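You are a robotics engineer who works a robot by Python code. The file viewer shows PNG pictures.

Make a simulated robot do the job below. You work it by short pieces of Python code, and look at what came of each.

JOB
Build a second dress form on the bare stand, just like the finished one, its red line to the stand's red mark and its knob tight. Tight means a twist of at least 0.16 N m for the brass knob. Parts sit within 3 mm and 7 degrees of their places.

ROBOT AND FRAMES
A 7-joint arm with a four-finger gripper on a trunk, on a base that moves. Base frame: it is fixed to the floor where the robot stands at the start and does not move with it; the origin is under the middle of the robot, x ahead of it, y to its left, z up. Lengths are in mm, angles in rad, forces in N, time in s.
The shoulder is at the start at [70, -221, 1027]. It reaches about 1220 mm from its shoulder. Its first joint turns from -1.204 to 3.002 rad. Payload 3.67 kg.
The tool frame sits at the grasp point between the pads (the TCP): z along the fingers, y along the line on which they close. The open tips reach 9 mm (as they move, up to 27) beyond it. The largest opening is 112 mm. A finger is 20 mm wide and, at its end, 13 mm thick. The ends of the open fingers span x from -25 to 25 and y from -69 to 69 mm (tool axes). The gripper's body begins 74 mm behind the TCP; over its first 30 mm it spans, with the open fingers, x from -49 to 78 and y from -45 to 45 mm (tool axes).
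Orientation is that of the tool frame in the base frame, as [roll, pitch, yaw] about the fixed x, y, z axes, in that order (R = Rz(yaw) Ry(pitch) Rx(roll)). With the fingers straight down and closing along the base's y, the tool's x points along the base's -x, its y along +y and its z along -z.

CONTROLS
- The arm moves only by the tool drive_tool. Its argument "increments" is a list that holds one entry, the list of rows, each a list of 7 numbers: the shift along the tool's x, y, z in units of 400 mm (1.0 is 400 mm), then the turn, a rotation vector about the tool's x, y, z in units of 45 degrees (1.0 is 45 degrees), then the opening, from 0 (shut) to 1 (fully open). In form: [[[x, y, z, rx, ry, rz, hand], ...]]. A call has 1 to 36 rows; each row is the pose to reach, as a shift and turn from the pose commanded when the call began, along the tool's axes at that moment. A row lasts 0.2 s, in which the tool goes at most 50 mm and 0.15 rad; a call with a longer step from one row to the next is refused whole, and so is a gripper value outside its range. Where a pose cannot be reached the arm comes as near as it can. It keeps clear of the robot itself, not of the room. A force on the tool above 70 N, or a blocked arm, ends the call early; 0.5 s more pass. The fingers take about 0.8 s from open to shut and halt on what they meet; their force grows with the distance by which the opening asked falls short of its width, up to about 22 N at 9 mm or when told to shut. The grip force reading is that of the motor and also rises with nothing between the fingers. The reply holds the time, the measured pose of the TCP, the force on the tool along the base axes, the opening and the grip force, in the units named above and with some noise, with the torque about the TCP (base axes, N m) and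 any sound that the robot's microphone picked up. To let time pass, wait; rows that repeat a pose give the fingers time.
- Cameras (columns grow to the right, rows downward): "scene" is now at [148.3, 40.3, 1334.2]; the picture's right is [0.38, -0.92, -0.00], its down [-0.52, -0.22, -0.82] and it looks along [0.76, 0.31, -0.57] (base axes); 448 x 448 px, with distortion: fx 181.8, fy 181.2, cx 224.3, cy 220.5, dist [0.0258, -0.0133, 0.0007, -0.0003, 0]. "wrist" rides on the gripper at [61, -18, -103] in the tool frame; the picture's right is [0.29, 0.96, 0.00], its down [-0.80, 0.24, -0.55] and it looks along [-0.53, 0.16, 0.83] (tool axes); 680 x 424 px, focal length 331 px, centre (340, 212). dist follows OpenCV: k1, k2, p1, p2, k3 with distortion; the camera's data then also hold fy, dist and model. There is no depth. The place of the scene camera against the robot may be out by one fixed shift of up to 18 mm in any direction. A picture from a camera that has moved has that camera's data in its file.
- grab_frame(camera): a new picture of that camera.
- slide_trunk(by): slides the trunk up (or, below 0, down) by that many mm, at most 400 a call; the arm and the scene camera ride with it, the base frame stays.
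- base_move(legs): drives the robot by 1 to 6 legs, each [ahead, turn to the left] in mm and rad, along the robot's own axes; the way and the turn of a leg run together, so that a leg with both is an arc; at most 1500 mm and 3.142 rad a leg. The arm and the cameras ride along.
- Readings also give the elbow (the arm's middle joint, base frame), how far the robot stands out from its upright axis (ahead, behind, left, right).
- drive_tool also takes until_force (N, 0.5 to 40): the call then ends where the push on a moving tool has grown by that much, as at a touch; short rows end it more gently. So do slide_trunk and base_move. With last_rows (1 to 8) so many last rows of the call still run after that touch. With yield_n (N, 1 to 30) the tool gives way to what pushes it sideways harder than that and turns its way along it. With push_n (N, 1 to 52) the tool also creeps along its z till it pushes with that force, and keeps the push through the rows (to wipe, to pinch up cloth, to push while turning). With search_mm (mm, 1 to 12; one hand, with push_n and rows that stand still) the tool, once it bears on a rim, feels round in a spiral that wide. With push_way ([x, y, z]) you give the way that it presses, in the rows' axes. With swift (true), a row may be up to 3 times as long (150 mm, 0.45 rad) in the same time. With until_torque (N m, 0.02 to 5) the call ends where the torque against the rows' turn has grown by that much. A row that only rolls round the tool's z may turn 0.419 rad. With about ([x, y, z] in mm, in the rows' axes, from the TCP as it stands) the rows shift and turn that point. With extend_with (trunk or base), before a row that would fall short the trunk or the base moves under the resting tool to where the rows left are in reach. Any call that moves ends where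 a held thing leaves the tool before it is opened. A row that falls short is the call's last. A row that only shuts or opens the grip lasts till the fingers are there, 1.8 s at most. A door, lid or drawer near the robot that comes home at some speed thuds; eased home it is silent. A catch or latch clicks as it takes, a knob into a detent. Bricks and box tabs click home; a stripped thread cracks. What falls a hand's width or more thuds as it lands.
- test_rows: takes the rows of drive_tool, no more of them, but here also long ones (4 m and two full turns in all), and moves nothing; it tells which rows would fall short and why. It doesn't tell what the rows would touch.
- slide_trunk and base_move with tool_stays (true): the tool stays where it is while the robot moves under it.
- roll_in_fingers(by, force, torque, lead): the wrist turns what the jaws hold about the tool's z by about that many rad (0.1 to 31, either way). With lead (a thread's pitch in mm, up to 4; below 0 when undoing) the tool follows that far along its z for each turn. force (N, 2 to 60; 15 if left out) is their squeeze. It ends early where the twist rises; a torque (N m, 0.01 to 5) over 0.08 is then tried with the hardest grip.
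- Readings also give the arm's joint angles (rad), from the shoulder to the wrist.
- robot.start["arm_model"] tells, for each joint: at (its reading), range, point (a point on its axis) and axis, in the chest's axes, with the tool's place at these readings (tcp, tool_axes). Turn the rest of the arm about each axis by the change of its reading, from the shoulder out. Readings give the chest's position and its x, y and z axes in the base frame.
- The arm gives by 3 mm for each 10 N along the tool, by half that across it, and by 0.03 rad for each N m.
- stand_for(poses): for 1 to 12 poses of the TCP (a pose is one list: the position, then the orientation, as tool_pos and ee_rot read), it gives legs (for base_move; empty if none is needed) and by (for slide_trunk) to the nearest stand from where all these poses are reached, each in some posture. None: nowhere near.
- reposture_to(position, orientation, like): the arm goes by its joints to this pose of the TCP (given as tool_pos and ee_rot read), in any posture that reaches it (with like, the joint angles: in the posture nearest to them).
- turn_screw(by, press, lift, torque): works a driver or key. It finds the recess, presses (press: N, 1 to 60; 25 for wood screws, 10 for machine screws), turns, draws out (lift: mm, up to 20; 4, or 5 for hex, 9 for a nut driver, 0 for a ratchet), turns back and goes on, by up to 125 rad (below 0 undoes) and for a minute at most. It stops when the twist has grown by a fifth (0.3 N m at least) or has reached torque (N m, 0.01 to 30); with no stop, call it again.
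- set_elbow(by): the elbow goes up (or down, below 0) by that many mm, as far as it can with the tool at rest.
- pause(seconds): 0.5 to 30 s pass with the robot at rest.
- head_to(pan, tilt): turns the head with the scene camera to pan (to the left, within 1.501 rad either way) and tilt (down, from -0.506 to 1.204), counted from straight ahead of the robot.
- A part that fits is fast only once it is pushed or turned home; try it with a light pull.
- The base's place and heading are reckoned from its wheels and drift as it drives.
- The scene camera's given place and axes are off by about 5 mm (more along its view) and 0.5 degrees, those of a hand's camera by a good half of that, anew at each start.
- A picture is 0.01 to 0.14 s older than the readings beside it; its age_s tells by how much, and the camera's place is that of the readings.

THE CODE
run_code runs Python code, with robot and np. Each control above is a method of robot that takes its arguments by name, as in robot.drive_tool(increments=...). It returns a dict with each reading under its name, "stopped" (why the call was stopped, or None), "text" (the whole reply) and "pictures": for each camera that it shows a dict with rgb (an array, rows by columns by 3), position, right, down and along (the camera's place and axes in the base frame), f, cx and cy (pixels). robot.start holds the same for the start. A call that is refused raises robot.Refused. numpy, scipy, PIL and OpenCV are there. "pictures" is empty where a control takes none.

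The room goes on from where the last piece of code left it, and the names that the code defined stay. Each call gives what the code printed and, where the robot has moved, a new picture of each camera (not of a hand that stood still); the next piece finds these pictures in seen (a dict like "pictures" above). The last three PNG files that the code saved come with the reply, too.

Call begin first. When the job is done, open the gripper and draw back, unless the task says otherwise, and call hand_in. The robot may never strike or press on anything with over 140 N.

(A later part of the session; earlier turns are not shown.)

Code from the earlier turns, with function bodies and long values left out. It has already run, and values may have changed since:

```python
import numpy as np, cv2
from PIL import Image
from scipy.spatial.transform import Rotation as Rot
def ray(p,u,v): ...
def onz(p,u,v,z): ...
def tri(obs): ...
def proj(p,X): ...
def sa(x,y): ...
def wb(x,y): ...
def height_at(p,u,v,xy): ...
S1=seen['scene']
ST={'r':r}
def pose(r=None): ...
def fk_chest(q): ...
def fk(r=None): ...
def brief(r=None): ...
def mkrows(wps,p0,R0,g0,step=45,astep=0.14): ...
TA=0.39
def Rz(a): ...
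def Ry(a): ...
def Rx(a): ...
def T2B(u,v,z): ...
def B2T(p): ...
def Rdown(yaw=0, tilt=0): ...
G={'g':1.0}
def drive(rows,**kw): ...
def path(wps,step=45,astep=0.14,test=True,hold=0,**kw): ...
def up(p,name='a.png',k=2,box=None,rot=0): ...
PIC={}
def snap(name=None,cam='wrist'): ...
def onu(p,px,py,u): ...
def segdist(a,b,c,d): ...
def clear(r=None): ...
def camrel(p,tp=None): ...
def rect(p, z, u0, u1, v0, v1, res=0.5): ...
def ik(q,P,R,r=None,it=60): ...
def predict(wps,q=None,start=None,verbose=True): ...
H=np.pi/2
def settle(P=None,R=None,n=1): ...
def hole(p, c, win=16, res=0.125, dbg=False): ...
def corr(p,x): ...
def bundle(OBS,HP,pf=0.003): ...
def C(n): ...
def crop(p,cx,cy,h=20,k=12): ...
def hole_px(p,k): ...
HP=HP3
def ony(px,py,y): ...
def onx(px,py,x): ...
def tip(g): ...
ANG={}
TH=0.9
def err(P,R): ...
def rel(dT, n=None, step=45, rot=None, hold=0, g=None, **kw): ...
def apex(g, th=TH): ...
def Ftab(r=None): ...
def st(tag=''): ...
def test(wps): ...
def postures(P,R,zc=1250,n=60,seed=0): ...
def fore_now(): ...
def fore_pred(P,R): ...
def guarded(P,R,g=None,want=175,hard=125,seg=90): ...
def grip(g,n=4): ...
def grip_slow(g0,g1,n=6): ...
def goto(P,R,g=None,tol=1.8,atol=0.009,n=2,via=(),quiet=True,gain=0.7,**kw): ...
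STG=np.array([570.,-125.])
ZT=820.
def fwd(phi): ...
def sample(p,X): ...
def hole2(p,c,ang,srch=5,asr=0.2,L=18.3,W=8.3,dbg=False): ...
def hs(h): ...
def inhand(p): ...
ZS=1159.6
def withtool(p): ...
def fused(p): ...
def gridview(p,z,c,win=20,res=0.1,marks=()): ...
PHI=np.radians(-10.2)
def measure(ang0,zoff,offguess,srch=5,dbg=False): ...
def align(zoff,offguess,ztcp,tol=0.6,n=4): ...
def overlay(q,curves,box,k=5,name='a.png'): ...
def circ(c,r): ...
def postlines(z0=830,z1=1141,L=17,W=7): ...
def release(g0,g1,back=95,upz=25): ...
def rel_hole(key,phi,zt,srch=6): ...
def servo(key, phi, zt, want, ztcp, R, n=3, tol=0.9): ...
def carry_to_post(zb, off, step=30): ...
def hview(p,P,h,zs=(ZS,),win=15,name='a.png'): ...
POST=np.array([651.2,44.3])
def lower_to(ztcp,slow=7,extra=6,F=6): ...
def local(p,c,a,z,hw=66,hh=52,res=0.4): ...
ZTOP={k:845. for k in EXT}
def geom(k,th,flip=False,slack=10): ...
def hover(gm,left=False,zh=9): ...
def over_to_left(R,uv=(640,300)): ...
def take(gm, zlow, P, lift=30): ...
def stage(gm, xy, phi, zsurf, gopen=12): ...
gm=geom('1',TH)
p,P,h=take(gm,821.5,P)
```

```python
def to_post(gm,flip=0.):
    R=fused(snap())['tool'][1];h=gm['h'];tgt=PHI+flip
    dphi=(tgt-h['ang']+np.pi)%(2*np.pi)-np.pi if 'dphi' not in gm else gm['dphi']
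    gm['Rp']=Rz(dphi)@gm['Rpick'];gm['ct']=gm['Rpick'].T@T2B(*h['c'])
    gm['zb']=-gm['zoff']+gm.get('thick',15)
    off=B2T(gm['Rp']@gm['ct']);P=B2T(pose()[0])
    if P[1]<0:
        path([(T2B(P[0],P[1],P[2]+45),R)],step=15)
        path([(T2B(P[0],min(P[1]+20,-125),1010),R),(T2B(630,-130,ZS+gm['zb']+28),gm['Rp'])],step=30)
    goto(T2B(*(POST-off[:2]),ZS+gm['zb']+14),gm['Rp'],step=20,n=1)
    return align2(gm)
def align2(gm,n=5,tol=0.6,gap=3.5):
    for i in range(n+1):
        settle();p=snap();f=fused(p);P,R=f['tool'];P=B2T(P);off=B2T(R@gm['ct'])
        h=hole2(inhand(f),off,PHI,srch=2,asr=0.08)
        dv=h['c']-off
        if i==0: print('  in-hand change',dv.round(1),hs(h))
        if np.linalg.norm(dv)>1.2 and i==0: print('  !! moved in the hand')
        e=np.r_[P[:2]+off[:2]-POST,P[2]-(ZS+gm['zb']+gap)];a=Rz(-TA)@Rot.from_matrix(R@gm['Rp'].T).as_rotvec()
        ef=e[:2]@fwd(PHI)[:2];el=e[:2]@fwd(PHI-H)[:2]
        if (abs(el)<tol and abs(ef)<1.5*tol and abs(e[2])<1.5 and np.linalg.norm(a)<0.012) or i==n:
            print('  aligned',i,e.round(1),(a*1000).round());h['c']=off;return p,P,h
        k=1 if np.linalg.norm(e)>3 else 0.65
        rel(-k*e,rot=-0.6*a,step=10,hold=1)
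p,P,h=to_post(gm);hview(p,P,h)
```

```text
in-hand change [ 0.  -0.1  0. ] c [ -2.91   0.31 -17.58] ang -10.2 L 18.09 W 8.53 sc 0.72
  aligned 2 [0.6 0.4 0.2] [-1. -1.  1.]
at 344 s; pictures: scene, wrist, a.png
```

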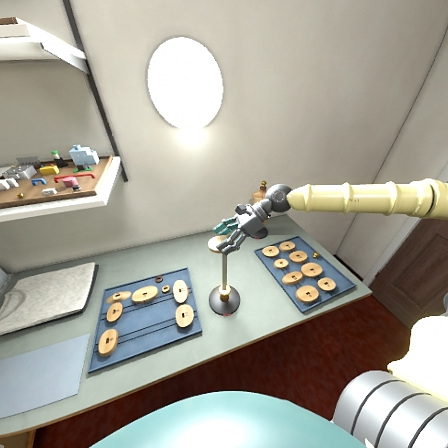

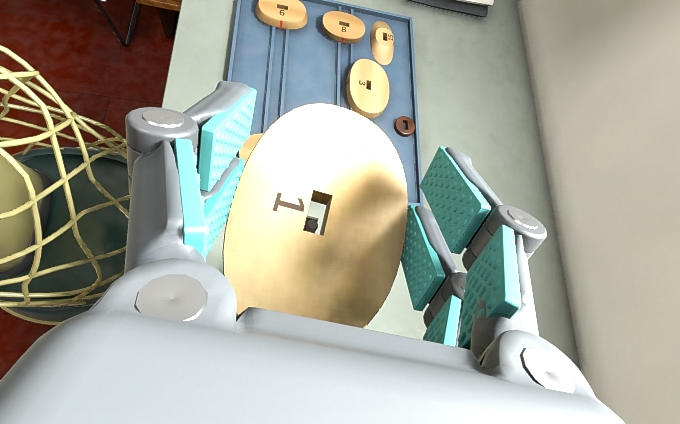

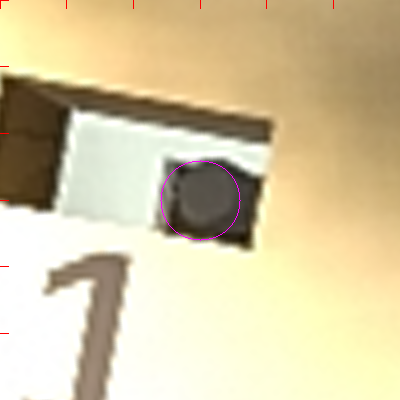

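```python
def thread(gm,zend=None):
    zend=zend or ZS-29   # part's bottom
    for i in range(5):
        zb=B2T(pose()[0])[2]-gm['zb'];d=zb-zend
        if d<2.5: return True
        rel((0,0,-d),n=min(36,int(np.ceil(d/1.0))),until_force=3.5 if i==0 else 5,yield_n=1.5)
        if not ST['r']['stopped']: st('threaded');return True
        settle();zb=B2T(pose()[0])[2]-gm['zb'];F=Ftab();print('  stop with bottom at %.1f'%zb,F.round(1))
        if zb>1147.3: return False
        n=np.linalg.norm(F[:2])
        if n>0.7: rel(np.r_[F[:2]/n*min(0.8,0.4*n),0],hold=1)
    return False
ZSEAT={str(k):899.5+15*(k-1) for k in range(1,17)}
def seat(gm,gopen=18):
    k=gm['k']
    if not lower_to(ZSEAT[k]+gm['zb'],slow=8,extra=4): return False
    print('  bottom at %.1f, expected %.1f'%(B2T(pose()[0])[2]-gm['zb'],ZSEAT[k]))
    if not ST['r']['stopped']: return False
    release(gm['w']-2,gm['w']+gopen,back=110,upz=25);settle();snap('done'+k);return True
if thread(gm): print(seat(gm))
```

```text
threaded t 351.4 T [ 653.8   44.9 1164.1] F [ 0.2 -0.6 -0.5] M [-0.04  0.01  0.01] open 76.1 ff 21.0 | stop: None []
down t 363.9 T [652.9  44.2 935.4] F [-0.4 -1.2  1.8] M [-0.03  0.04  0.01] open 76.1 ff 21.6 | stop: stopped in row 11: the force on the tool changed by as much as was asked; the commanded pose now lies on the row's line, as far along as the tool got []
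  bottom at 902.8, expected 899.5
released t 366.1 T [652.5  44.4 935. ] F [-0.2 -0.1  0.1] M [0. 0. 0.] open 93.4 ff 0.0 | stop: None []
True
at 368 s; pictures: scene, wrist
```

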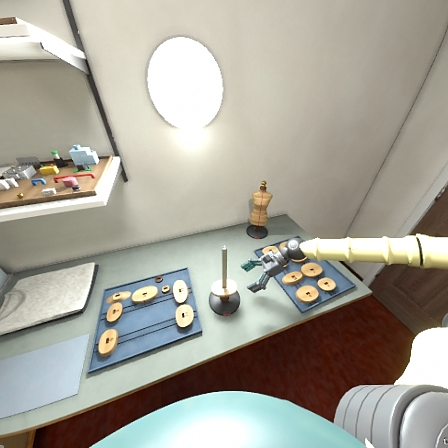

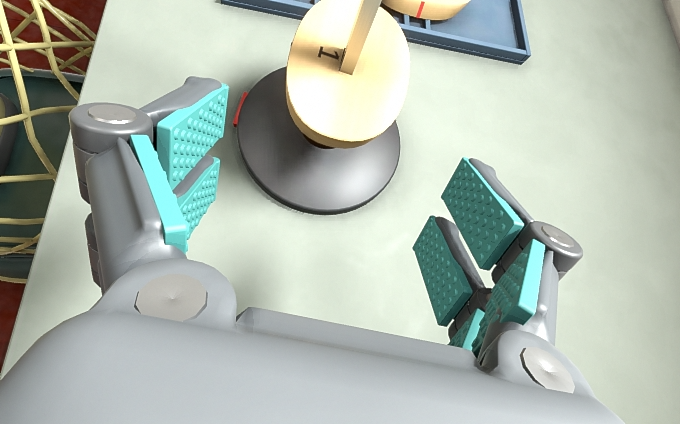

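```python
ZT=818.;ZSEAT={str(k):900.3+15*(k-1) for k in range(1,17)}
def go_right(gm):
    P=B2T(pose()[0]);Rn=pose()[1];xy=HP[gm['k']][:2]-gm['want'][:2]
    z=max(P[2],985)
    path([(T2B(P[0]-10,min(P[1]-40,-130),z),Rn),(T2B(min(xy[0],740),xy[1],985),gm['R']),(T2B(*xy,940),gm['R'],gm['g']/112)],step=40)
    if ST['r']['stopped']: raise RuntimeError(ST['r']['stopped'])
gm=geom('2',TH,slack=8);go_right(gm);p,P,h=hover(gm);brief()
def footprint(gm,p,P,name='a.png'):
    f=fused(p);im=rect(f,845,P[0]-90,P[0]+90,P[1]-110,P[1]+90,0.3).copy();phi=gm['phi']
    for sg in (-1,1):
        cs=[a*fwd(phi)+sg*b*fwd(phi-H) for a,b in[(-26,gm['g']/2),(14,gm['g']/2),(14,gm['g']/2+13),(-26,gm['g']/2+13)]] if gm['th'] else [a*fwd(phi)+sg*b*fwd(phi-H) for a,b in[(-25,gm['g']/2),(25,gm['g']/2),(25,gm['g']/2+13),(-25,gm['g']/2+13)]]
        cv2.polylines(im,[np.array([[(90-q[1])/0.3,(90-q[0])/0.3] for q in cs]).round().astype(np.int32)],True,(255,0,0),1)
    Image.fromarray(im).save(name)
def footprint0(gm,n,name='a.png',z=845):
    P=np.r_[HP[gm['k']][:2]-gm['want'][:2]];im=rect(C(n),z,P[0]-90,P[0]+90,P[1]-110,P[1]+90,0.35).copy();phi=gm['phi'];lo,hi=(-26,14) if gm['th'] else (-25,25)
    for sg in (-1,1):
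        cs=[a*fwd(phi)+sg*b*fwd(phi-H) for a,b in[(lo,gm['g']/2),(hi,gm['g']/2),(hi,gm['g']/2+13),(lo,gm['g']/2+13)]]
        cv2.polylines(im,[np.array([[(90-q[1])/0.35,(90-q[0])/0.35] for q in cs]).round().astype(np.int32)],True,(255,0,0),1)
    Image.fromarray(im).save(name)
footprint0(gm,'R2')
```

```text
servo e [-0.  -2.3 24.2] [-0.  1.  6.] c [ 650.64 -430.6   845.  ] ang 5.3 L 18.67 W 8.70 sc 1.22
  servo e [-0.4  0.   0.1] [ 3. -0. -0.] c [ 650.15 -430.75  845.  ] ang 5.4 L 18.57 W 8.69 sc 1.10
  fore 509
t 375.7 pos [768.6, -150.3, 887.4] rot [-3.141, -0.903, 2.053] F [-1.1, -1.1, -0.4] M [0.02, 0.01, -0.01] open 85.3 ff 0.0 
  q [1.747, 1.41, 0.766, 1.337, 2.658, 1.337, -2.166] elbow [443.0, -355.5, 1309.0] chest [-6.4, 209.6, 1316.2] stopped None
   ['mean force: [0.02, -0.37, -0.2]']
at 376 s; pictures: scene, wrist, a.png
```

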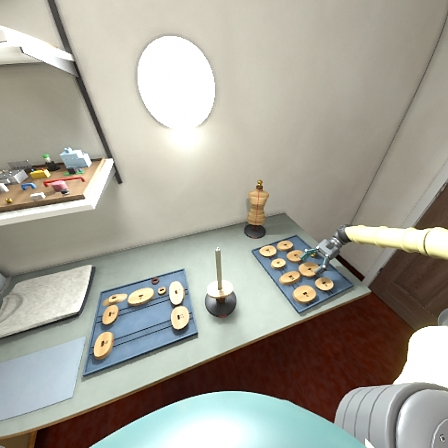

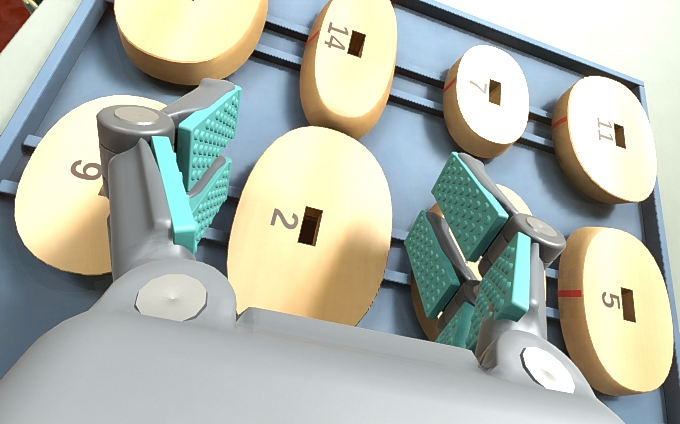

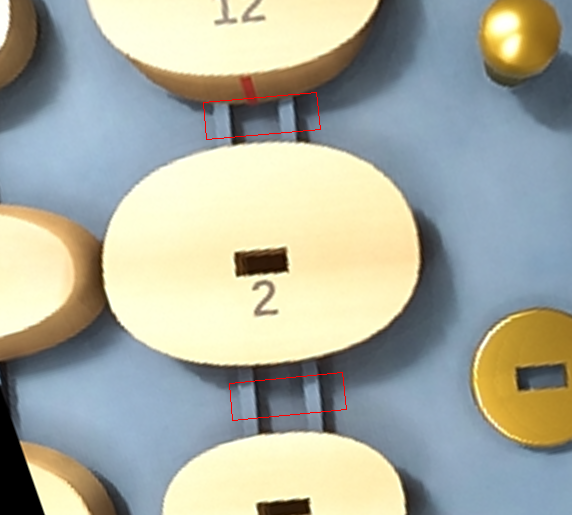

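```python
rel((-0.5,0,0))
p,P,h=take(gm,829.5,P)
up(p,'b.png',1)
p,P,h=to_post(gm);hview(p,P,h)
```

```text
at depth t 380.1 T [ 654.  -430.4  863.5] F [-0.2 -0.   0.6] M [-0.01  0.   -0.01] open 85.3 ff 0.0 | stop: None []
  hole-tcp [ -3.1  -0.  -18.1] want [-2.8  0.1  0. ]
shut t 382.8 T [ 654.1 -430.1  863.6] F [ 0.3 -0.2  0.5] M [-0.02  0.05  0.  ] open 77.3 ff 21.5 | stop: None []
lifted t 385.1 T [ 656.  -431.8  892.8] F [ 0.  -0.2 -0.7] M [ 0.01 -0.01 -0.02] open 77.3 ff 21.5 | stop: None []
  in hand c [ -2.68   0.16 -18.39] ang 5.0 L 18.70 W 8.75 sc 0.93
  in-hand change [-0. -0.  0.] c [ -2.56   0.83 -18.4 ] ang -10.2 L 18.77 W 8.83 sc 0.75
  aligned 4 [-0.  -0.9 -1. ] [-0. -1.  0.]
at 399 s; pictures: scene, wrist, b.png, a.png
```

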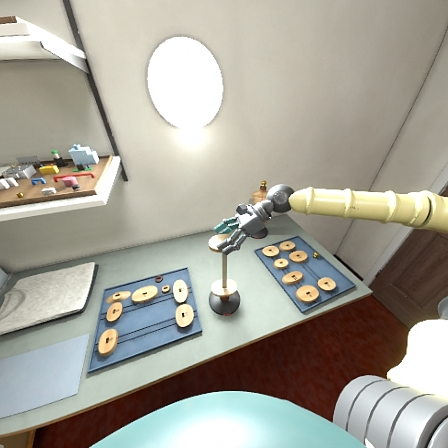

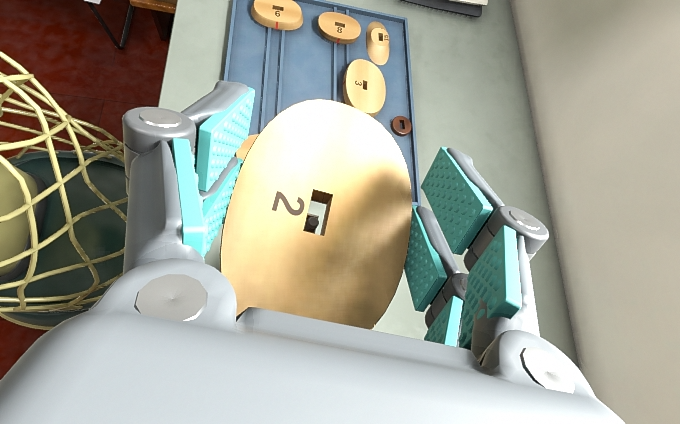

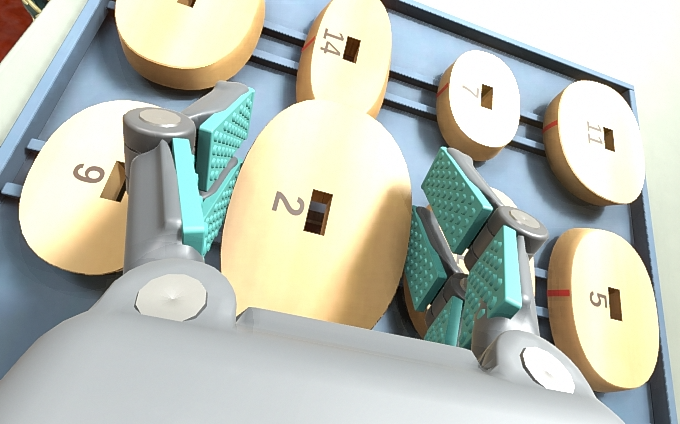

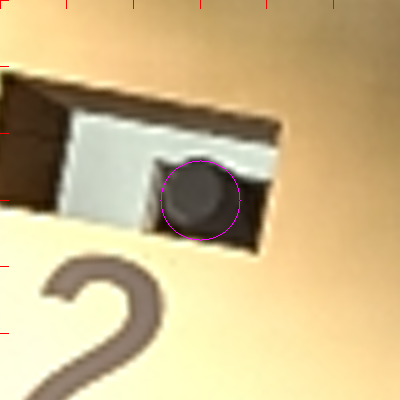

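```python
ok=thread(gm) and seat(gm);print(ok)
if ok:
    up(PIC['done2'],'a.png',1)
    gm=geom('3',0,slack=12)
    over_to_left(gm['R'],(680,370))
    p,P,h=hover(gm,left=True,zh=12);brief()
    footprint0(gm,'l5','b.png',840)
```

```text
threaded t 405.8 T [ 653.9   43.6 1165.3] F [0.4 2.5 0.4] M [ 0.05 -0.01  0.03] open 77.3 ff 21.5 | stop: None []
down t 418.6 T [654.5  43.3 945.6] F [0.  1.4 1.8] M [ 0.06  0.06 -0.01] open 77.3 ff 21.0 | stop: stopped in row 15: the force on the tool changed by as much as was asked; the commanded pose now lies on the row's line, as far along as the tool got []
  bottom at 912.2, expected 915.3
released t 420.4 T [654.4  43.  945.9] F [0.  0.1 0.4] M [-0.04 -0.01  0.  ] open 95.5 ff 0.0 | stop: None []
True
  fore 451 [2.461, 0.206, 0.965, 1.85, 2.414, 1.133, -0.344]
t 431.0 pos [503.3, 587.8, 1251.6] rot [-3.135, -0.001, 1.923] F [0.5, 0.5, -0.5] M [0.05, 0.0, -0.01] open 89.3 ff 0.1 
  q [2.414, 0.171, 0.927, 1.852, 2.375, 1.061, -0.333] elbow [490.4, 157.8, 1684.5] chest [-17.4, 237.3, 1315.1] stopped stopped in row 2: the force on the tool passed its limit at 85 N (the readings are from after the stop); the commanded pose is now the measured one
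   ["joints allow a turn about the tool's z of: [3.665, -2.967]", 'stops so far: 2, the hardest at 111 N', 'stopped in row 2: the force on the tool passed its limit at 85 N (the readings are from after the stop); the commanded pose is now the measured one']
Traceback (most recent call last):
  File "code69", line 7, in <module>
    p,P,h=hover(gm,left=True,zh=12);brief()
          ~~~~~^^^^^^^^^^^^^^^^^^^^
  File "code61", line 13, in hover
    guarded(T2B(*xy,z+60),gm['R'],g=gm['g']);guarded(T2B(*xy,z+15),gm['R'])
    ~~~~~~~^^^^^^^^^^^^^^^^^^^^^^^^^^^^^^^^^
  File "code36", line 23, in guarded
    if r['stopped']: brief();raise RuntimeError(r['stopped'])
                             ^^^^^^^^^^^^^^^^^^^^^^^^^^^^^^^^
RuntimeError: stopped in row 2: the force on the tool passed its limit at 85 N (the readings are from after the stop); the commanded pose is now the measured one
at 431 s; hardest force stop 111 N; pictures: scene, wrist, a.png
```

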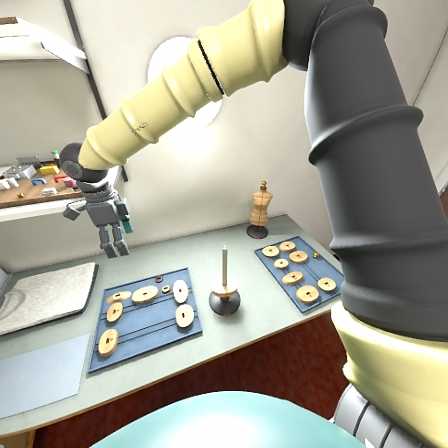

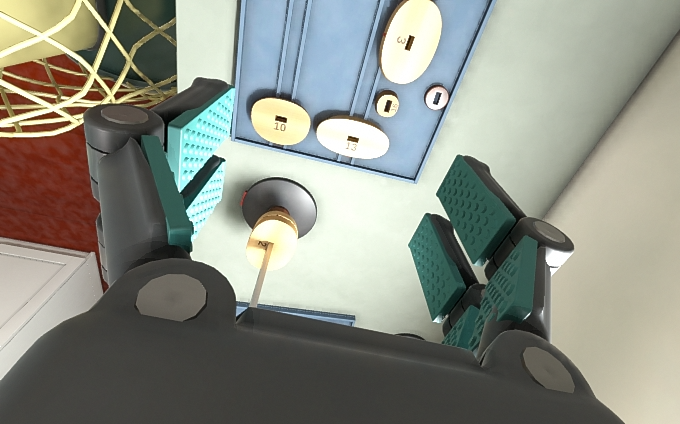

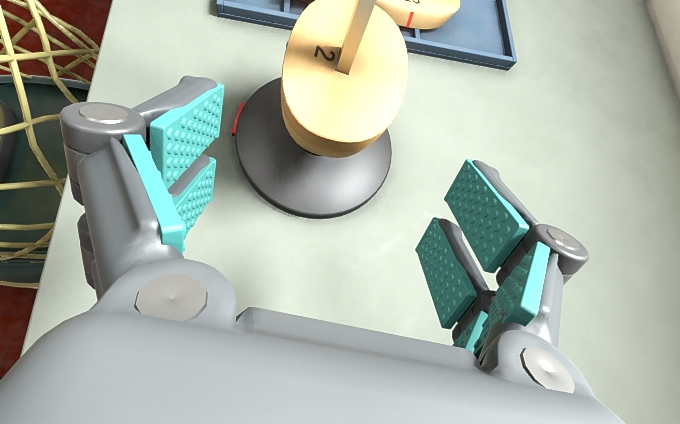

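```python
print(B2T(pose()[0]))
rel((-90,-70,0),n=10,until_force=6);st()
ST['r']=robot.head_to(pan=0.35,tilt=0.35)
rel((-40,-170,40),n=10,until_force=8);st()
p=snap('sh1','scene');up(p,'a.png',4,(60,90,320,290))
up(S1,'b.png',6,(0,110,180,200))
```

```text
[ 688.98  352.31 1251.6 ]
 t 436.6 T [ 599.5  279.8 1253.6] F [ 0.2  0.2 -0.8] M [ 0.04 -0.03 -0.03] open 89.3 ff 0.0 | stop: None []
 t 445.7 T [ 558.8  110.6 1294.6] F [ 1.  -0.4 -0.6] M [ 0.04 -0.02  0.01] open 89.3 ff 0.0 | stop: None []
at 446 s; pictures: scene, wrist, a.png, b.png
```

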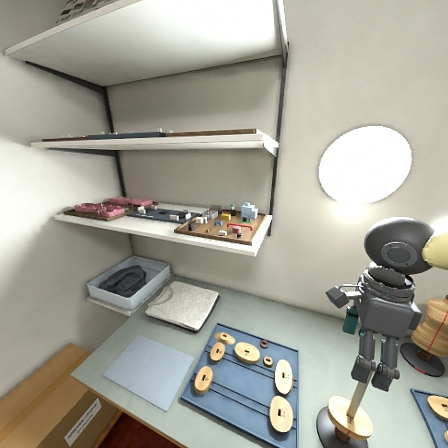

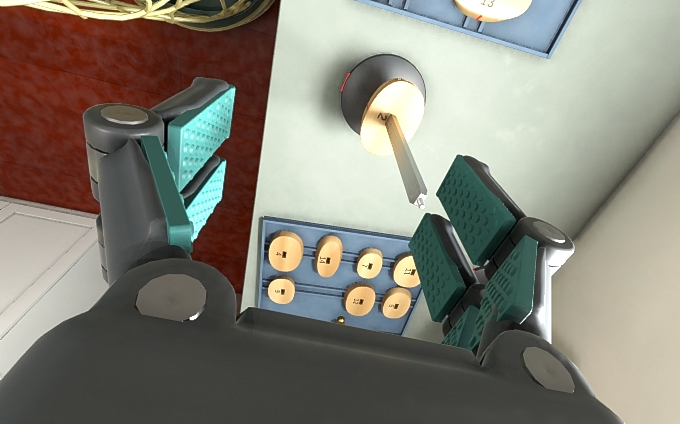

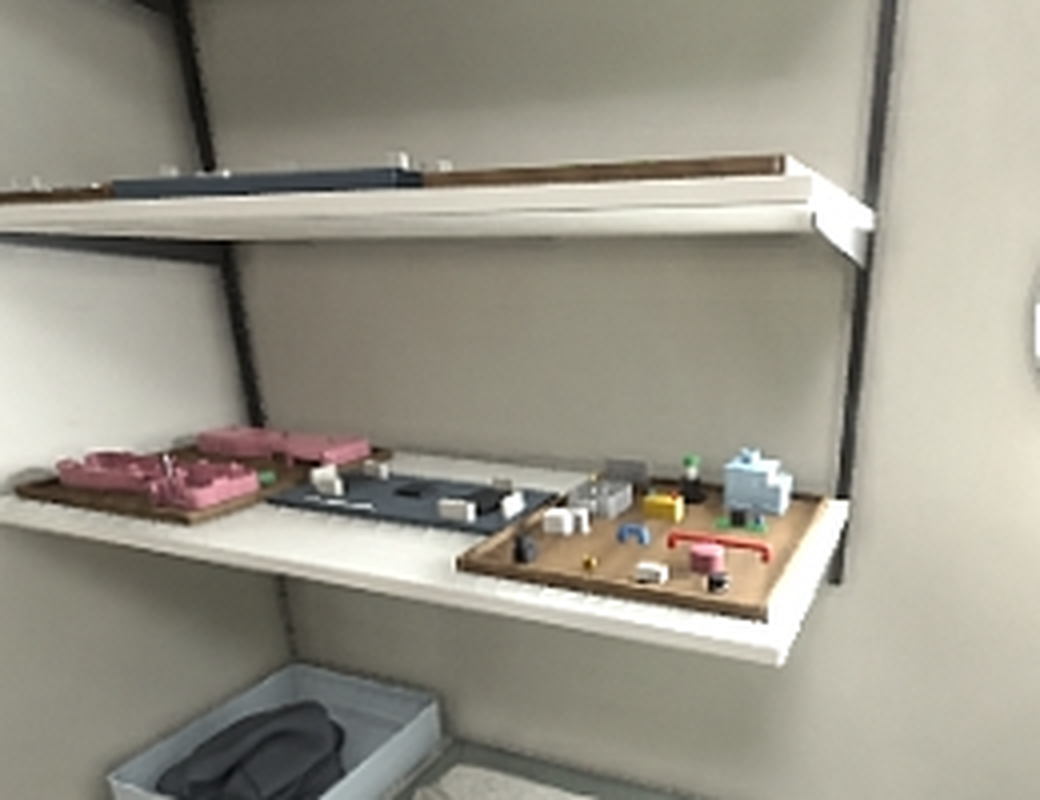

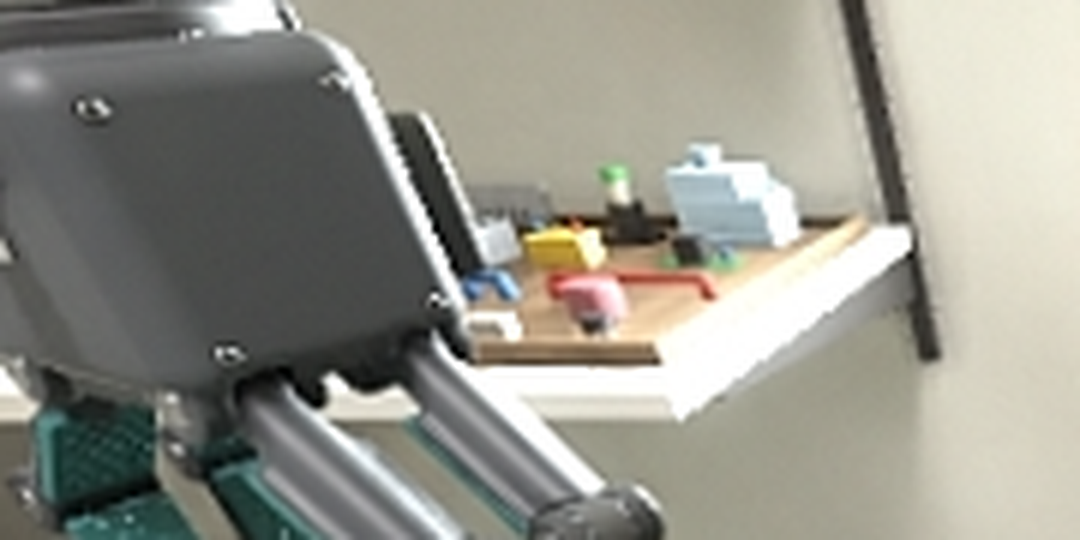

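```python
S2=PIC['sh1']
def ax(x,y): return (60+(x+.5)/4-.5,90+(y+.5)/4-.5)
def bx(x,y): return ((x+.5)/6-.5,110+(y+.5)/6-.5)
for n,a,b in [('front bottom',(780,664),(680,421)),('front top',(781,648),(668,396)),('back top',(848,500),(908,226)),('tray corner',(767,616),(660,362)),('pink',(707,556),(595,295)),('figure',(691,460),(613,172)),('blue',(743,455),(703,152)),('bracket end',(837,583),(930,358))]:
    X,e=tri([(S2,*ax(*a)),(S1,*bx(*b))]);print(n,B2T(X).round(),e)
print(B2T(S2['position']))
for u in (700,730,760): print(u,onu(S2,*ax(780,664),u).round(),onu(S2,*ax(812,178),u).round(),onu(S2,*ax(812,204),u).round())
```

```text
front bottom [ 760.  372. 1334.] [3.2, 3.2]
front top [ 757.  371. 1350.] [2.9, 2.9]
back top [1190.  378. 1345.] [3.2, 3.2]
tray corner [ 795.  393. 1357.] [2.8, 2.8]
pink [ 882.  476. 1369.] [4.9, 4.9]
figure [1106.  573. 1404.] [4.1, 4.1]
blue [1126.  508. 1414.] [5.9, 5.9]
bracket end [1176.  381. 1229.] [4.0, 4.0]
[ 228.62  269.74 1650.3 ]
700 [ 700.  361. 1366.] [ 700.  362. 1694.] [ 700.  360. 1680.]
730 [ 730.  367. 1348.] [ 730.  367. 1696.] [ 730.  366. 1682.]
760 [ 760.  373. 1330.] [ 760.  373. 1699.] [ 760.  372. 1684.]
at 446 s; pictures: none, as the robot has not moved
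```

```python
def boxdist(X,lo,hi):
    d=np.maximum(np.maximum(np.array(lo)-X,X-np.array(hi)),0);return np.linalg.norm(d,axis=1)
def armpts(pts,tcp):
    t=np.linspace(0,1,14)[:,None];sh,el,wr=pts[1],pts[3],pts[5]
    d=(tcp-wr)/np.linalg.norm(tcp-wr)
    segs=[(sh,el,75),(el,pts[4],75),(pts[4],wr,60),(el,wr,60),(wr,wr+d*60,65),(wr+d*80,wr+d*147,90),(wr+d*147,tcp,75)]
    X=np.vstack([a+(b-a)*t for a,b,r in segs]);r=np.concatenate([np.full(14,r_) for a,b,r_ in segs]);return X,r
def margins(pts,tcp):
    X,r=armpts(pts,tcp)
    shelf=min((boxdist(X,[730,360,1325],[1300,2000,2200])-r).min(),(boxdist(X,[850,360,1220],[1300,420,1400])-r).min())
    wall=(1150-X[:,0]-r).min()
    form=(np.hypot(np.maximum(np.hypot(X[:,0]-1008,X[:,1]+312)-60,0),np.maximum(X[:,2]-1190,0))-r).min()
    n=14*5;Y=X[:n]
    post=(np.hypot(np.hypot(Y[:,0]-POST[0],Y[:,1]-POST[1]),np.maximum(Y[:,2]-1162,0))-r[:n]).min()
    return np.array([shelf,wall,form,post])
def marg_now():
    pts,tcp,Rt=fk();return margins([B2T(x) for x in pts],B2T(tcp))
def marg_pred(wps,verbose=False):
    pa,Ra=pose();q=np.array(ST['r']['joint angles']);w=np.full(4,1e9)
    for wp in wps:
        P,R=wp[0],wp[1];rv=Rot.from_matrix(Ra.T@R).as_rotvec();n=max(1,int(np.linalg.norm(P-pa)/30),int(np.linalg.norm(rv)/0.15));ww=np.full(4,1e9)
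        for k in range(1,n+1):
            q,e,pts,tcp=ik(q,pa+(P-pa)*k/n,Ra@Rot.from_rotvec(rv*k/n).as_matrix());ww=np.minimum(ww,margins(pts,tcp))
        if verbose: print('   to',B2T(P).round(),'shelf,wall,form,post',ww.round(),'q',q,'elbow',pts[3].round(),'e %.3f'%e)
        w=np.minimum(w,ww);pa,Ra=P,R
    return w
def drive(rows,**kw):
    r=robot.drive_tool(increments=[rows],**kw);ST['r']=r
    if r['stopped'] and 'as much as was asked' not in r['stopped']:
        brief();raise RuntimeError(r['stopped'])
    return r
_path=path
def path(wps,**kw):
    p0=pose()[0]
    if max(np.linalg.norm(w[0]-p0) for w in wps)>40:
        m=marg_pred(wps)
        if m.min()<35: raise RuntimeError('predicted margins %s'%m.round())
    return _path(wps,**kw)
def guarded(P,R,g=None,want=105,seg=110):
    p0,R0=pose();rv=Rot.from_matrix(R0.T@R).as_rotvec()
    n=max(1,int(np.ceil(np.linalg.norm(P-p0)/seg)),int(np.ceil(np.linalg.norm(rv)/0.6)))
    for k in range(1,n+1):
        Pk=p0+(P-p0)*k/n;Rk=R0@Rot.from_rotvec(rv*k/n).as_matrix()
        m=marg_pred([(Pk,Rk)])
        if m[3]<want and m[0]>90:
            ST['r']=robot.set_elbow(by=50);m=marg_pred([(Pk,Rk)])
        if m[3]<60 or m[:3].min()<40: brief();raise RuntimeError('clearance %s'%m.round())
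        path([(Pk,Rk,G['g'] if g is None else g/112)],step=35)
    print('  guarded ->',B2T(pose()[0]).round(),marg_now().round())
ST['r']=robot.head_to(pan=-0.1,tilt=0.6)
print(marg_now().round())
R3=gm['R']
marg_pred([(T2B(560,270,1290),R3),(T2B(580,290,1010),R3),(T2B(781,383,960),R3),(T2B(781,383,850),R3)],True)
```

```text
[212. 501. 492. 249.]
   to [ 560.  270. 1290.] shelf,wall,form,post [102. 500. 513. 257.] q [ 2.58  0.37  0.98  2.19  2.36  1.06 -0.2 ] elbow [ 435. -143. 1724.] e 0.000
   to [ 580.  290. 1010.] shelf,wall,form,post [ 91. 480. 552. 191.] q [2.28 0.04 0.67 2.19 1.94 0.56 0.09] elbow [ 562.   24. 1632.] e 0.000
   to [781. 383. 960.] shelf,wall,form,post [ 14. 279. 466. 190.] q [ 1.98 -0.    0.76  1.61  2.1   0.82 -0.29] elbow [ 636.   49. 1496.] e 0.000
   to [781. 383. 850.] shelf,wall,form,post [ 30. 279. 442. 140.] q [ 1.83 -0.06  0.67  1.52  2.03  0.72 -0.26] elbow [ 654.   78. 1422.] e 0.000
at 447 s; pictures: scene, wrist
```

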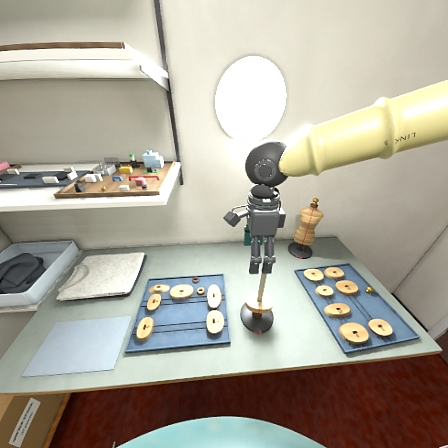

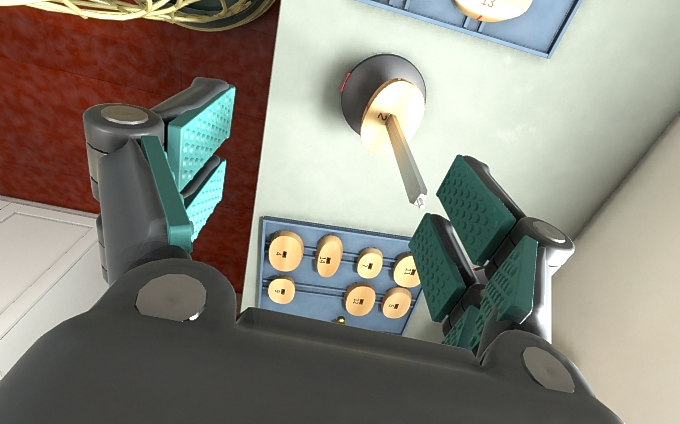

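```python
def margins(pts,tcp):
    X,r=armpts(pts,tcp)
    shelf=min((boxdist(X,[730,360,1325],[1300,2000,2200])-r).min(),(boxdist(X,[850,360,1295],[1300,420,1400])-r).min(),(boxdist(X,[1000,360,1260],[1300,420,1400])-r).min())
    wall=(1150-X[:,0]-r).min()
    form=(np.hypot(np.maximum(np.hypot(X[:,0]-1008,X[:,1]+312)-60,0),np.maximum(X[:,2]-1190,0))-r).min()
    n=14*5;Y=X[:n]
    post=(np.hypot(np.hypot(Y[:,0]-POST[0],Y[:,1]-POST[1]),np.maximum(Y[:,2]-1162,0))-r[:n]).min()
    return np.array([shelf,wall,form,post])
for k,fl in [('3',0),('6',0),('8',0),('10',0),('13',0),('15',1),('16',1)]:
    g_=geom(k,0,flip=fl);R=g_['R'];xy=HP[k][:2];print(k)
    marg_pred([(T2B(550,260,1280),R),(T2B(570,300,940),R),(T2B(*xy,930),R),(T2B(*xy,855),R)],True)
```

```text
3
   to [ 550.  260. 1280.] shelf,wall,form,post [116. 502. 513. 256.] q [ 2.59  0.38  0.97  2.22  2.35  1.04 -0.19] elbow [ 432. -151. 1723.] e 0.000
   to [570. 300. 940.] shelf,wall,form,post [105. 476. 556. 184.] q [ 2.2  -0.1   0.59  2.16  1.81  0.42  0.25] elbow [ 580.   92. 1595.] e 0.000
   to [781. 383. 930.] shelf,wall,form,post [ 44. 279. 457. 174.] q [ 1.94 -0.02  0.73  1.59  2.08  0.79 -0.28] elbow [ 642.   56. 1476.] e 0.000
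   to [781. 383. 855.] shelf,wall,form,post [ 64. 279. 442. 142.] q [ 1.84 -0.06  0.68  1.53  2.03  0.73 -0.26] elbow [ 654.   76. 1425.] e 0.000
6
   to [ 550.  260. 1280.] shelf,wall,form,post [116. 501. 502. 252.] q [ 2.33  0.5   1.23  2.22  2.15  1.25 -1.6 ] elbow [ 506. -201. 1631.] e 0.000
   to [570. 300. 940.] shelf,wall,form,post [105. 432. 400. 112.] q [ 1.92  0.22  0.87  2.16  1.54  0.88 -1.28] elbow [ 642.  -63. 1470.] e 0.000
   to [623. 508. 930.] shelf,wall,form,post [ 38. 409. 405. 125.] q [ 1.8  -0.1   1.02  1.72  1.75  0.98 -1.42] elbow [ 652.  105. 1412.] e 0.000
   to [623. 508. 855.] shelf,wall,form,post [ 51. 406. 454. 135.] q [ 1.71 -0.14  0.95  1.66  1.67  0.92 -1.4 ] elbow [ 655.  123. 1363.] e 0.000
8
   to [ 550.  260. 1280.] shelf,wall,form,post [116. 501. 502. 252.] q [ 2.34  0.5   1.23  2.22  2.16  1.25 -1.56] elbow [ 505. -201. 1634.] e 0.000
   to [570. 300. 940.] shelf,wall,form,post [105. 433. 403. 114.] q [ 1.93  0.21  0.87  2.16  1.54  0.86 -1.23] elbow [ 641.  -60. 1474.] e 0.000
   to [733. 500. 930.] shelf,wall,form,post [ 17. 327. 405. 122.] q [ 1.76 -0.07  1.01  1.5   1.83  1.03 -1.62] elbow [ 658.   90. 1391.] e 0.000
   to [733. 500. 855.] shelf,wall,form,post [ 42. 327. 432. 111.] q [ 1.67 -0.1   0.95  1.44  1.78  0.97 -1.62] elbow [ 660.  106. 1342.] e 0.000
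10
   to [ 550.  260. 1280.] shelf,wall,form,post [116. 501. 502. 252.] q [ 2.33  0.5   1.23  2.22  2.15  1.25 -1.6 ] elbow [ 506. -201. 1632.] e 0.000
   to [570. 300. 940.] shelf,wall,form,post [105. 432. 400. 112.] q [ 1.92  0.22  0.87  2.16  1.54  0.87 -1.28] elbow [ 642.  -62. 1470.] e 0.000
   to [628. 231. 930.] shelf,wall,form,post [162. 423. 364.  56.] q [ 1.93  0.35  0.8   2.12  1.55  0.86 -1.47] elbow [ 627. -133. 1467.] e 0.000
   to [628. 231. 855.] shelf,wall,form,post [201. 410. 337.  10.] q [ 1.82  0.31  0.74  2.06  1.43  0.8  -1.41] elbow [ 647. -112. 1414.] e 0.000
13
   to [ 550.  260. 1280.] shelf,wall,form,post [116. 501. 502. 252.] q [ 2.33  0.5   1.23  2.22  2.15  1.26 -1.61] elbow [ 507. -202. 1631.] e 0.000
   to [570. 300. 940.] shelf,wall,form,post [105. 432. 399. 112.] q [ 1.92  0.22  0.87  2.16  1.54  0.88 -1.28] elbow [ 642.  -63. 1470.] e 0.000
   to [745. 230. 930.] shelf,wall,form,post [141. 315. 327.  62.] q [ 1.88  0.36  0.84  1.86  1.72  0.91 -1.78] elbow [ 633. -137. 1442.] e 0.000
   to [745. 230. 855.] shelf,wall,form,post [181. 315. 307.  23.] q [ 1.78  0.32  0.79  1.8   1.64  0.84 -1.75] elbow [ 648. -118. 1395.] e 0.000
15
   to [ 550.  260. 1280.] shelf,wall,form,post [116. 502. 513. 256.] q [ 2.58  0.39  0.98  2.22  2.34  1.04 -0.22] elbow [ 434. -153. 1721.] e 0.000
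   to [570. 300. 940.] shelf,wall,form,post [105. 474. 551. 182.] q [ 2.2  -0.09  0.6   2.16  1.79  0.44  0.22] elbow [ 583.   86. 1592.] e 0.000
   to [813. 499. 930.] shelf,wall,form,post [-11. 246. 494. 185.] q [ 1.83 -0.18  0.82  1.29  2.14  0.93 -0.38] elbow [ 642.  139. 1421.] e 0.000
   to [813. 499. 855.] shelf,wall,form,post [ 12. 246. 484. 154.] q [ 1.73 -0.21  0.77  1.23  2.1   0.88 -0.38] elbow [ 646.  154. 1368.] e 0.000
16
   to [ 550.  260. 1280.] shelf,wall,form,post [116. 502. 513. 256.] q [ 2.57  0.39  0.98  2.22  2.34  1.05 -0.24] elbow [ 435. -154. 1719.] e 0.000
   to [570. 300. 940.] shelf,wall,form,post [105. 473. 549. 181.] q [ 2.19 -0.08  0.6   2.16  1.79  0.45  0.2 ] elbow [ 584.   83. 1591.] e 0.000
   to [783. 293. 930.] shelf,wall,form,post [ 97. 277. 407. 133.] q [ 1.98  0.11  0.67  1.7   2.03  0.74 -0.38] elbow [ 638.  -13. 1494.] e 0.000
   to [783. 293. 855.] shelf,wall,form,post [125. 277. 390. 100.] q [ 1.88  0.07  0.62  1.64  1.97  0.67 -0.35] elbow [ 654.    9. 1444.] e 0.000
at 447 s; pictures: none, as the robot has not moved
```

```python
def over_to_left(R,raise_elbow=0):
    P=B2T(pose()[0]);Rn=pose()[1]
    if P[2]<1270: path([(T2B(min(P[0],620),min(P[1],-70),max(P[2],1000)),Rn),(T2B(570,-120,1285),Rdown(-1.3,0.3))])
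    path([(T2B(530,230,1280),R)],step=40)
    if raise_elbow: ST['r']=robot.set_elbow(by=raise_elbow)
    guarded(T2B(560,290,1100),R);guarded(T2B(580,320,915),R)
def hover(gm,left=False,zh=9):
    k=gm['k'];z=ZTOP[k]+zh-gm['dz'];xy=HP[k][:2]-gm['want'][:2]
    if left: guarded(T2B(*xy,z+18),gm['R'],g=gm['g'],seg=80)
    else: goto(T2B(*xy,z+25),gm['R'],g=gm['g'],n=1)
    p,P,h=servo(k,gm['phi'],ZTOP[k],gm['want'],z,gm['R']);HP[k]=h['c'].copy();gm['ang']=h['ang']
    print('  margins',marg_now().round());return p,P,h
over_to_left(gm['R'])
p,P,h=hover(gm,left=True,zh=12);brief()
footprint0(gm,'l5','b.png',840)
```

```text
guarded -> [ 560.  290. 1102.] [112. 501. 583. 216.]
  guarded -> [580. 318. 915.] [116. 464. 552. 186.]
  guarded -> [784. 382. 896.] [ 65. 277. 446. 159.]
  servo e [-0.3 -0.1 19.1] [1. 0. 4.] c [781.75 381.92 842.7 ] ang -1.1 L 18.57 W 8.47 sc 0.94
  servo e [-0.   0.2 -0.3] [1. 0. 4.] c [780.45 381.87 842.7 ] ang -1.2 L 18.53 W 8.46 sc 1.01
  margins [ 75. 276. 442. 150.]
t 460.0 pos [579.4, 651.7, 875.7] rot [-3.141, -0.002, 1.934] F [-0.1, -0.5, -0.3] M [0.02, -0.01, -0.02] open 89.3 ff 0.0 
  q [1.862, -0.042, 0.702, 1.543, 2.04, 0.75, -0.271] elbow [578.8, 311.0, 1437.5] chest [-18.6, 237.3, 1315.3] stopped None
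   ['mean force: [0.18, 0.04, -0.2]', 'stops so far: 2, the hardest at 111 N']
at 460 s; pictures: scene, wrist, b.png
```

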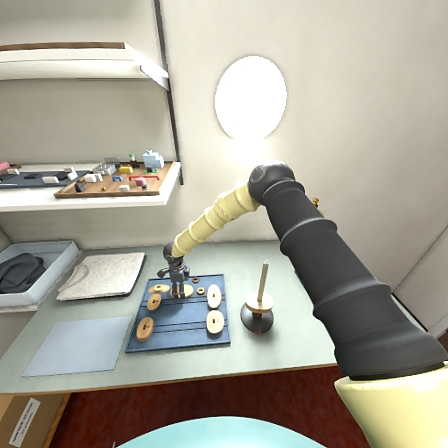

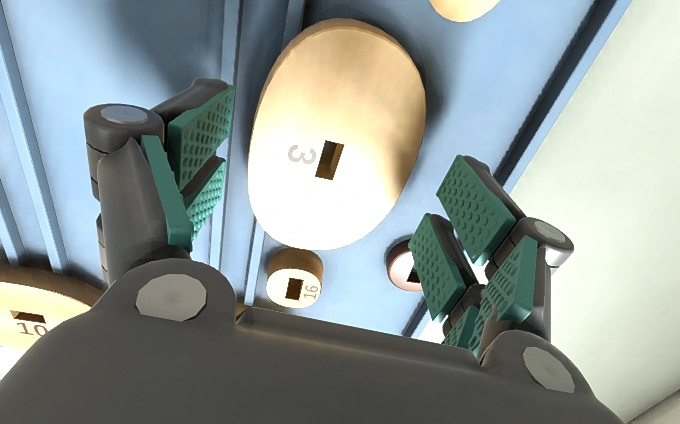

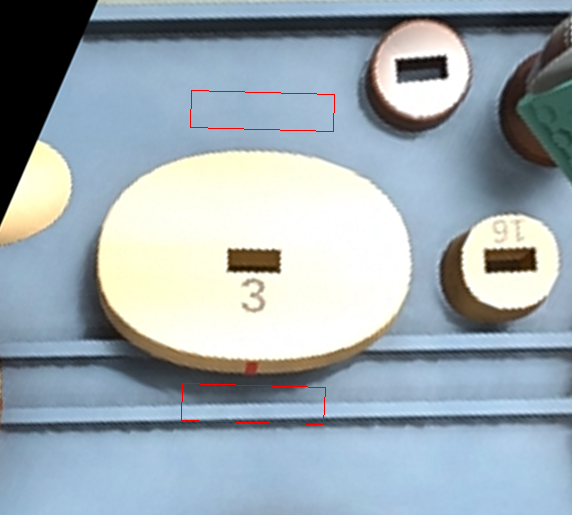

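```python
def leave_left(R):
    P=B2T(pose()[0])
    guarded(T2B(580,min(max(P[1],290),330),max(P[2],905)),R,seg=80);guarded(T2B(560,290,1100),R,seg=200);guarded(T2B(530,230,1280),R,seg=200)
def stage(gm,xy,phi,zsurf,gopen=8,left=True):
    k=gm['k'];P,R=pose();Pt=B2T(P)
    dphi=phi-gm['h']['ang'];R2=Rz(dphi)@gm['Rpick'];off=Rz(dphi)@gm['h']['c']
    zt=zsurf+15-gm['zoff'];xy=np.array(xy)-off[:2]
    if left:
        leave_left(R)
        Rm=R@Rot.from_rotvec(Rot.from_matrix(R.T@R2).as_rotvec()*0.8).as_matrix()
        path([(T2B(560,-130,1280),Rm)],step=40)
        path([(T2B(min(xy[0],620),min(xy[1],-135),1040),R2)],step=40)
    goto(T2B(*xy,zt+50),R2,step=30,n=1)
    goto(T2B(*xy,zt+25),R2,step=12,tol=1.3)
    goto(T2B(*xy,zt+10),R2,step=6,tol=1.3,until_force=3)
    rel((0,0,-15),n=19,until_force=2.0);st('set down');print('  expected z %.1f'%zt)
    grip_slow(gm['w']-2,gm['w']+gopen,5);st('open')
    rel((0,0,22),n=6);rel((0,0,45))
    HP[k]=np.r_[xy+off[:2],zsurf+15];ANG[k]=phi;ZTOP[k]=zsurf+15
SL2=np.array([649.,-431.4]);PH2=np.radians(5.2)
p,P,h=take(gm,833.5,P);up(p,'a.png',1)
stage(gm,SL2,PH2,830.5)
```

```text
at depth t 463.8 T [782.7 382.8 854. ] F [ 0.1 -0.1  0.7] M [-0.    0.02  0.01] open 89.3 ff 0.1 | stop: None []
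  hole-tcp [ -2.2  -0.6 -10.6] want [-2.8  0.1  0. ]
shut t 466.4 T [783.9 383.4 854.7] F [ 0.  -0.   0.6] M [ 0.01 -0.02 -0.01] open 76.8 ff 21.7 | stop: None []
lifted t 468.6 T [783.5 384.4 885.2] F [ 0.2  0.3 -0.7] M [ 0.01 -0.    0.02] open 76.8 ff 21.4 | stop: None []
  in hand c [ -1.31  -0.72 -10.91] ang -1.5 L 18.54 W 8.45 sc 0.84
  guarded -> [579. 330. 906.] [112. 464. 558. 192.]
  guarded -> [ 560.  289. 1100.] [114. 502. 585. 216.]
  guarded -> [ 527.  231. 1280.] [151. 533. 596. 294.]
set down t 492.2 T [ 651.2 -430.7  862.4] F [ 0.4 -0.2  0.3] M [-0.03 -0.01  0.03] open 76.8 ff 21.7 | stop: stopped in row 8: the force on the tool changed by as much as was asked; the commanded pose now lies on the row's line, as far along as the tool got []
  expected z 856.4
open t 494.9 T [ 650.8 -429.9  861.1] F [-0.   0.   0.1] M [-0.02  0.01  0.03] open 85.7 ff 0.1 | stop: None []
at 498 s; pictures: scene, wrist, a.png
```

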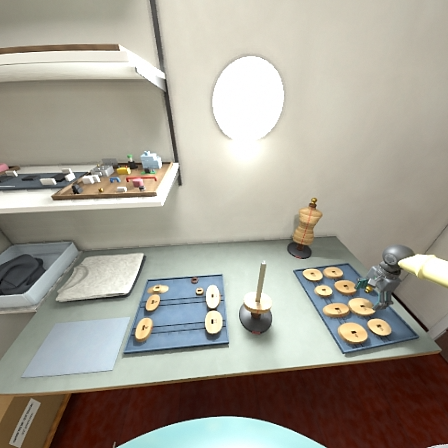

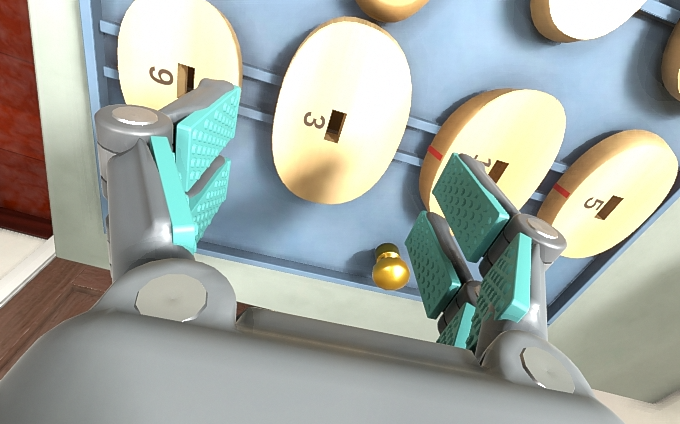

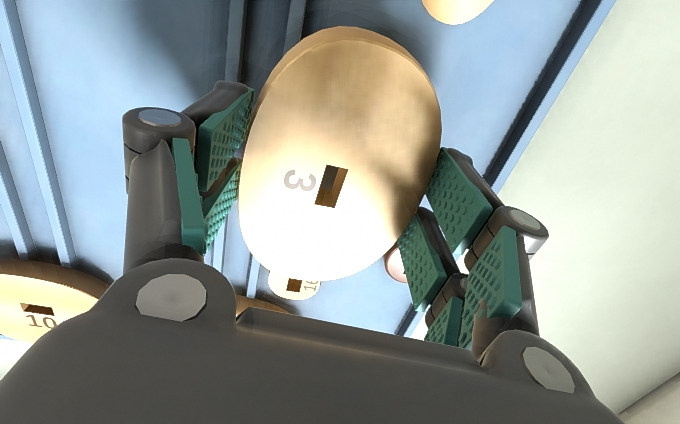

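```python
ZTOP={k:(846. if abs(v-845)<1 else v) for k,v in ZTOP.items()}
gm=geom('3',TH,slack=8)
goto(T2B(*(HP['3'][:2]-gm['want'][:2]),945),gm['R'],g=gm['g'],n=0)
p,P,h=hover(gm)
if abs(h['ang']-gm['phi'])>0.03: print('angle off')
else:
    p,P,h=take(gm,829.5,P)
    p,P,h=to_post(gm);hview(p,P,h)
```

```text
goto [ 651.8 -431.5  945. ] err [ 2.  -2.  -2.6] [-2. -1.  2.]
  servo e [ 1.5 -0.7 24.7] [3. 1. 1.] c [ 647.87 -430.51  846.  ] ang 4.9 L 18.56 W 8.62 sc 1.24
  servo e [ 0.2  1.4 -0.8] [3. 1. 2.] c [ 647.37 -430.5   846.  ] ang 5.1 L 18.39 W 8.54 sc 1.02
  servo e [ 0.  -0.4  0.1] [-1. -2. -5.] c [ 647.56 -430.43  846.  ] ang 5.0 L 18.53 W 8.65 sc 1.11
  margins [619. 401. 243. 449.]
at depth t 509.3 T [ 650.6 -431.7  864.3] F [0.  0.6 0.3] M [-0.   -0.01  0.  ] open 85.7 ff 0.1 | stop: None []
  hole-tcp [ -2.5   1.1 -17.8] want [-2.8  0.1  0. ]
shut t 512.2 T [ 650.6 -431.2  864.5] F [-0.1  0.2  0.9] M [-0.03  0.04 -0.04] open 77.1 ff 20.6 | stop: None []
lifted t 515.0 T [ 651.  -431.5  893.1] F [-0.1  0.1 -0.3] M [0.   0.   0.02] open 77.1 ff 21.6 | stop: None []
  in hand c [ -2.88   0.36 -18.1 ] ang 5.2 L 18.53 W 8.66 sc 0.93
  in-hand change [-0. -0.  0.] c [ -2.68   1.19 -18.1 ] ang -10.5 L 18.65 W 8.75 sc 0.74
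  aligned 5 [ 0.2  1.7 -0.9] [-3.  0. -0.]
at 530 s; pictures: scene, wrist, a.png
```

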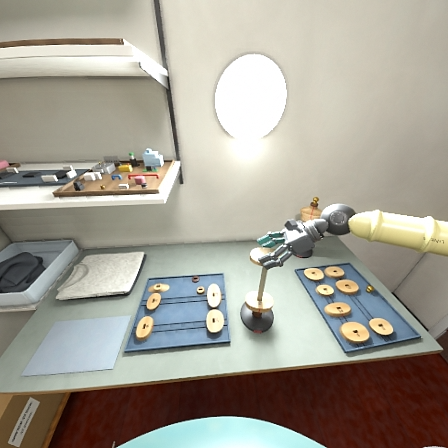

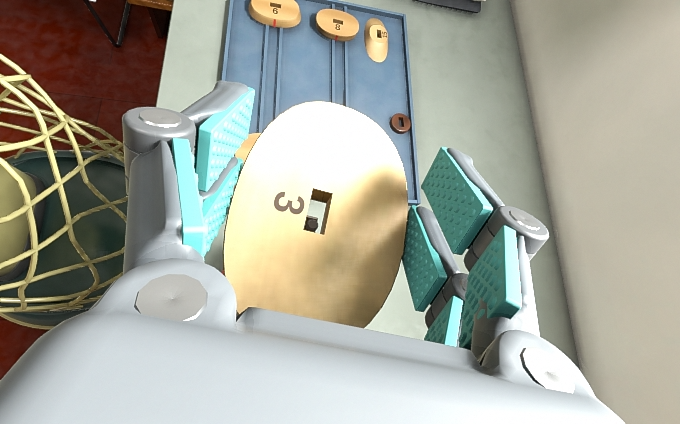

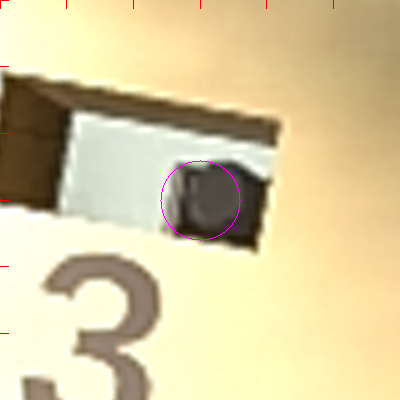

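```python
rel((0,-0.6,0))
ok=thread(gm) and seat(gm);print(ok)
if ok:
    up(PIC['done3'],'a.png',1)
    gm=geom('4',TH,slack=8);go_right(gm);p,P,h=hover(gm)
```

```text
threaded t 537.2 T [ 654.3   44.9 1165.4] F [ 0.3 -1.1  0.4] M [0.01 0.04 0.02] open 77.1 ff 21.1 | stop: None []
down t 549.1 T [654.8  44.2 965.2] F [-1.5 -0.9  2. ] M [-0.    0.07  0.03] open 77.1 ff 21.4 | stop: stopped in row 14: the force on the tool changed by as much as was asked; the commanded pose now lies on the row's line, as far along as the tool got []
  bottom at 932.1, expected 930.3
released t 550.6 T [655.2  44.2 965. ] F [-0.1  0.1  0.3] M [ 0.01 -0.01 -0.01] open 95.2 ff 0.1 | stop: None []
True
  servo e [ 0.9 -1.1 24.2] [-1. -3.  1.] c [ 546.28 -322.1   846.  ] ang 5.4 L 18.54 W 8.68 sc 1.36
  servo e [0.6 0.9 1.8] [-2. -5. -1.] c [ 547.46 -321.64  846.  ] ang 5.2 L 18.62 W 8.76 sc 1.36
  servo e [-1.  -1.3  0.1] [ 1.  4. -1.] c [ 546.98 -321.51  846.  ] ang 5.3 L 18.63 W 8.74 sc 1.36
  servo e [-0.2  1.  -1.7] [ 1.  4. -1.] c [ 546.37 -321.07  846.  ] ang 5.1 L 18.51 W 8.68 sc 1.38
  margins [610. 501. 309. 434.]
at 563 s; pictures: scene, wrist, a.png
```

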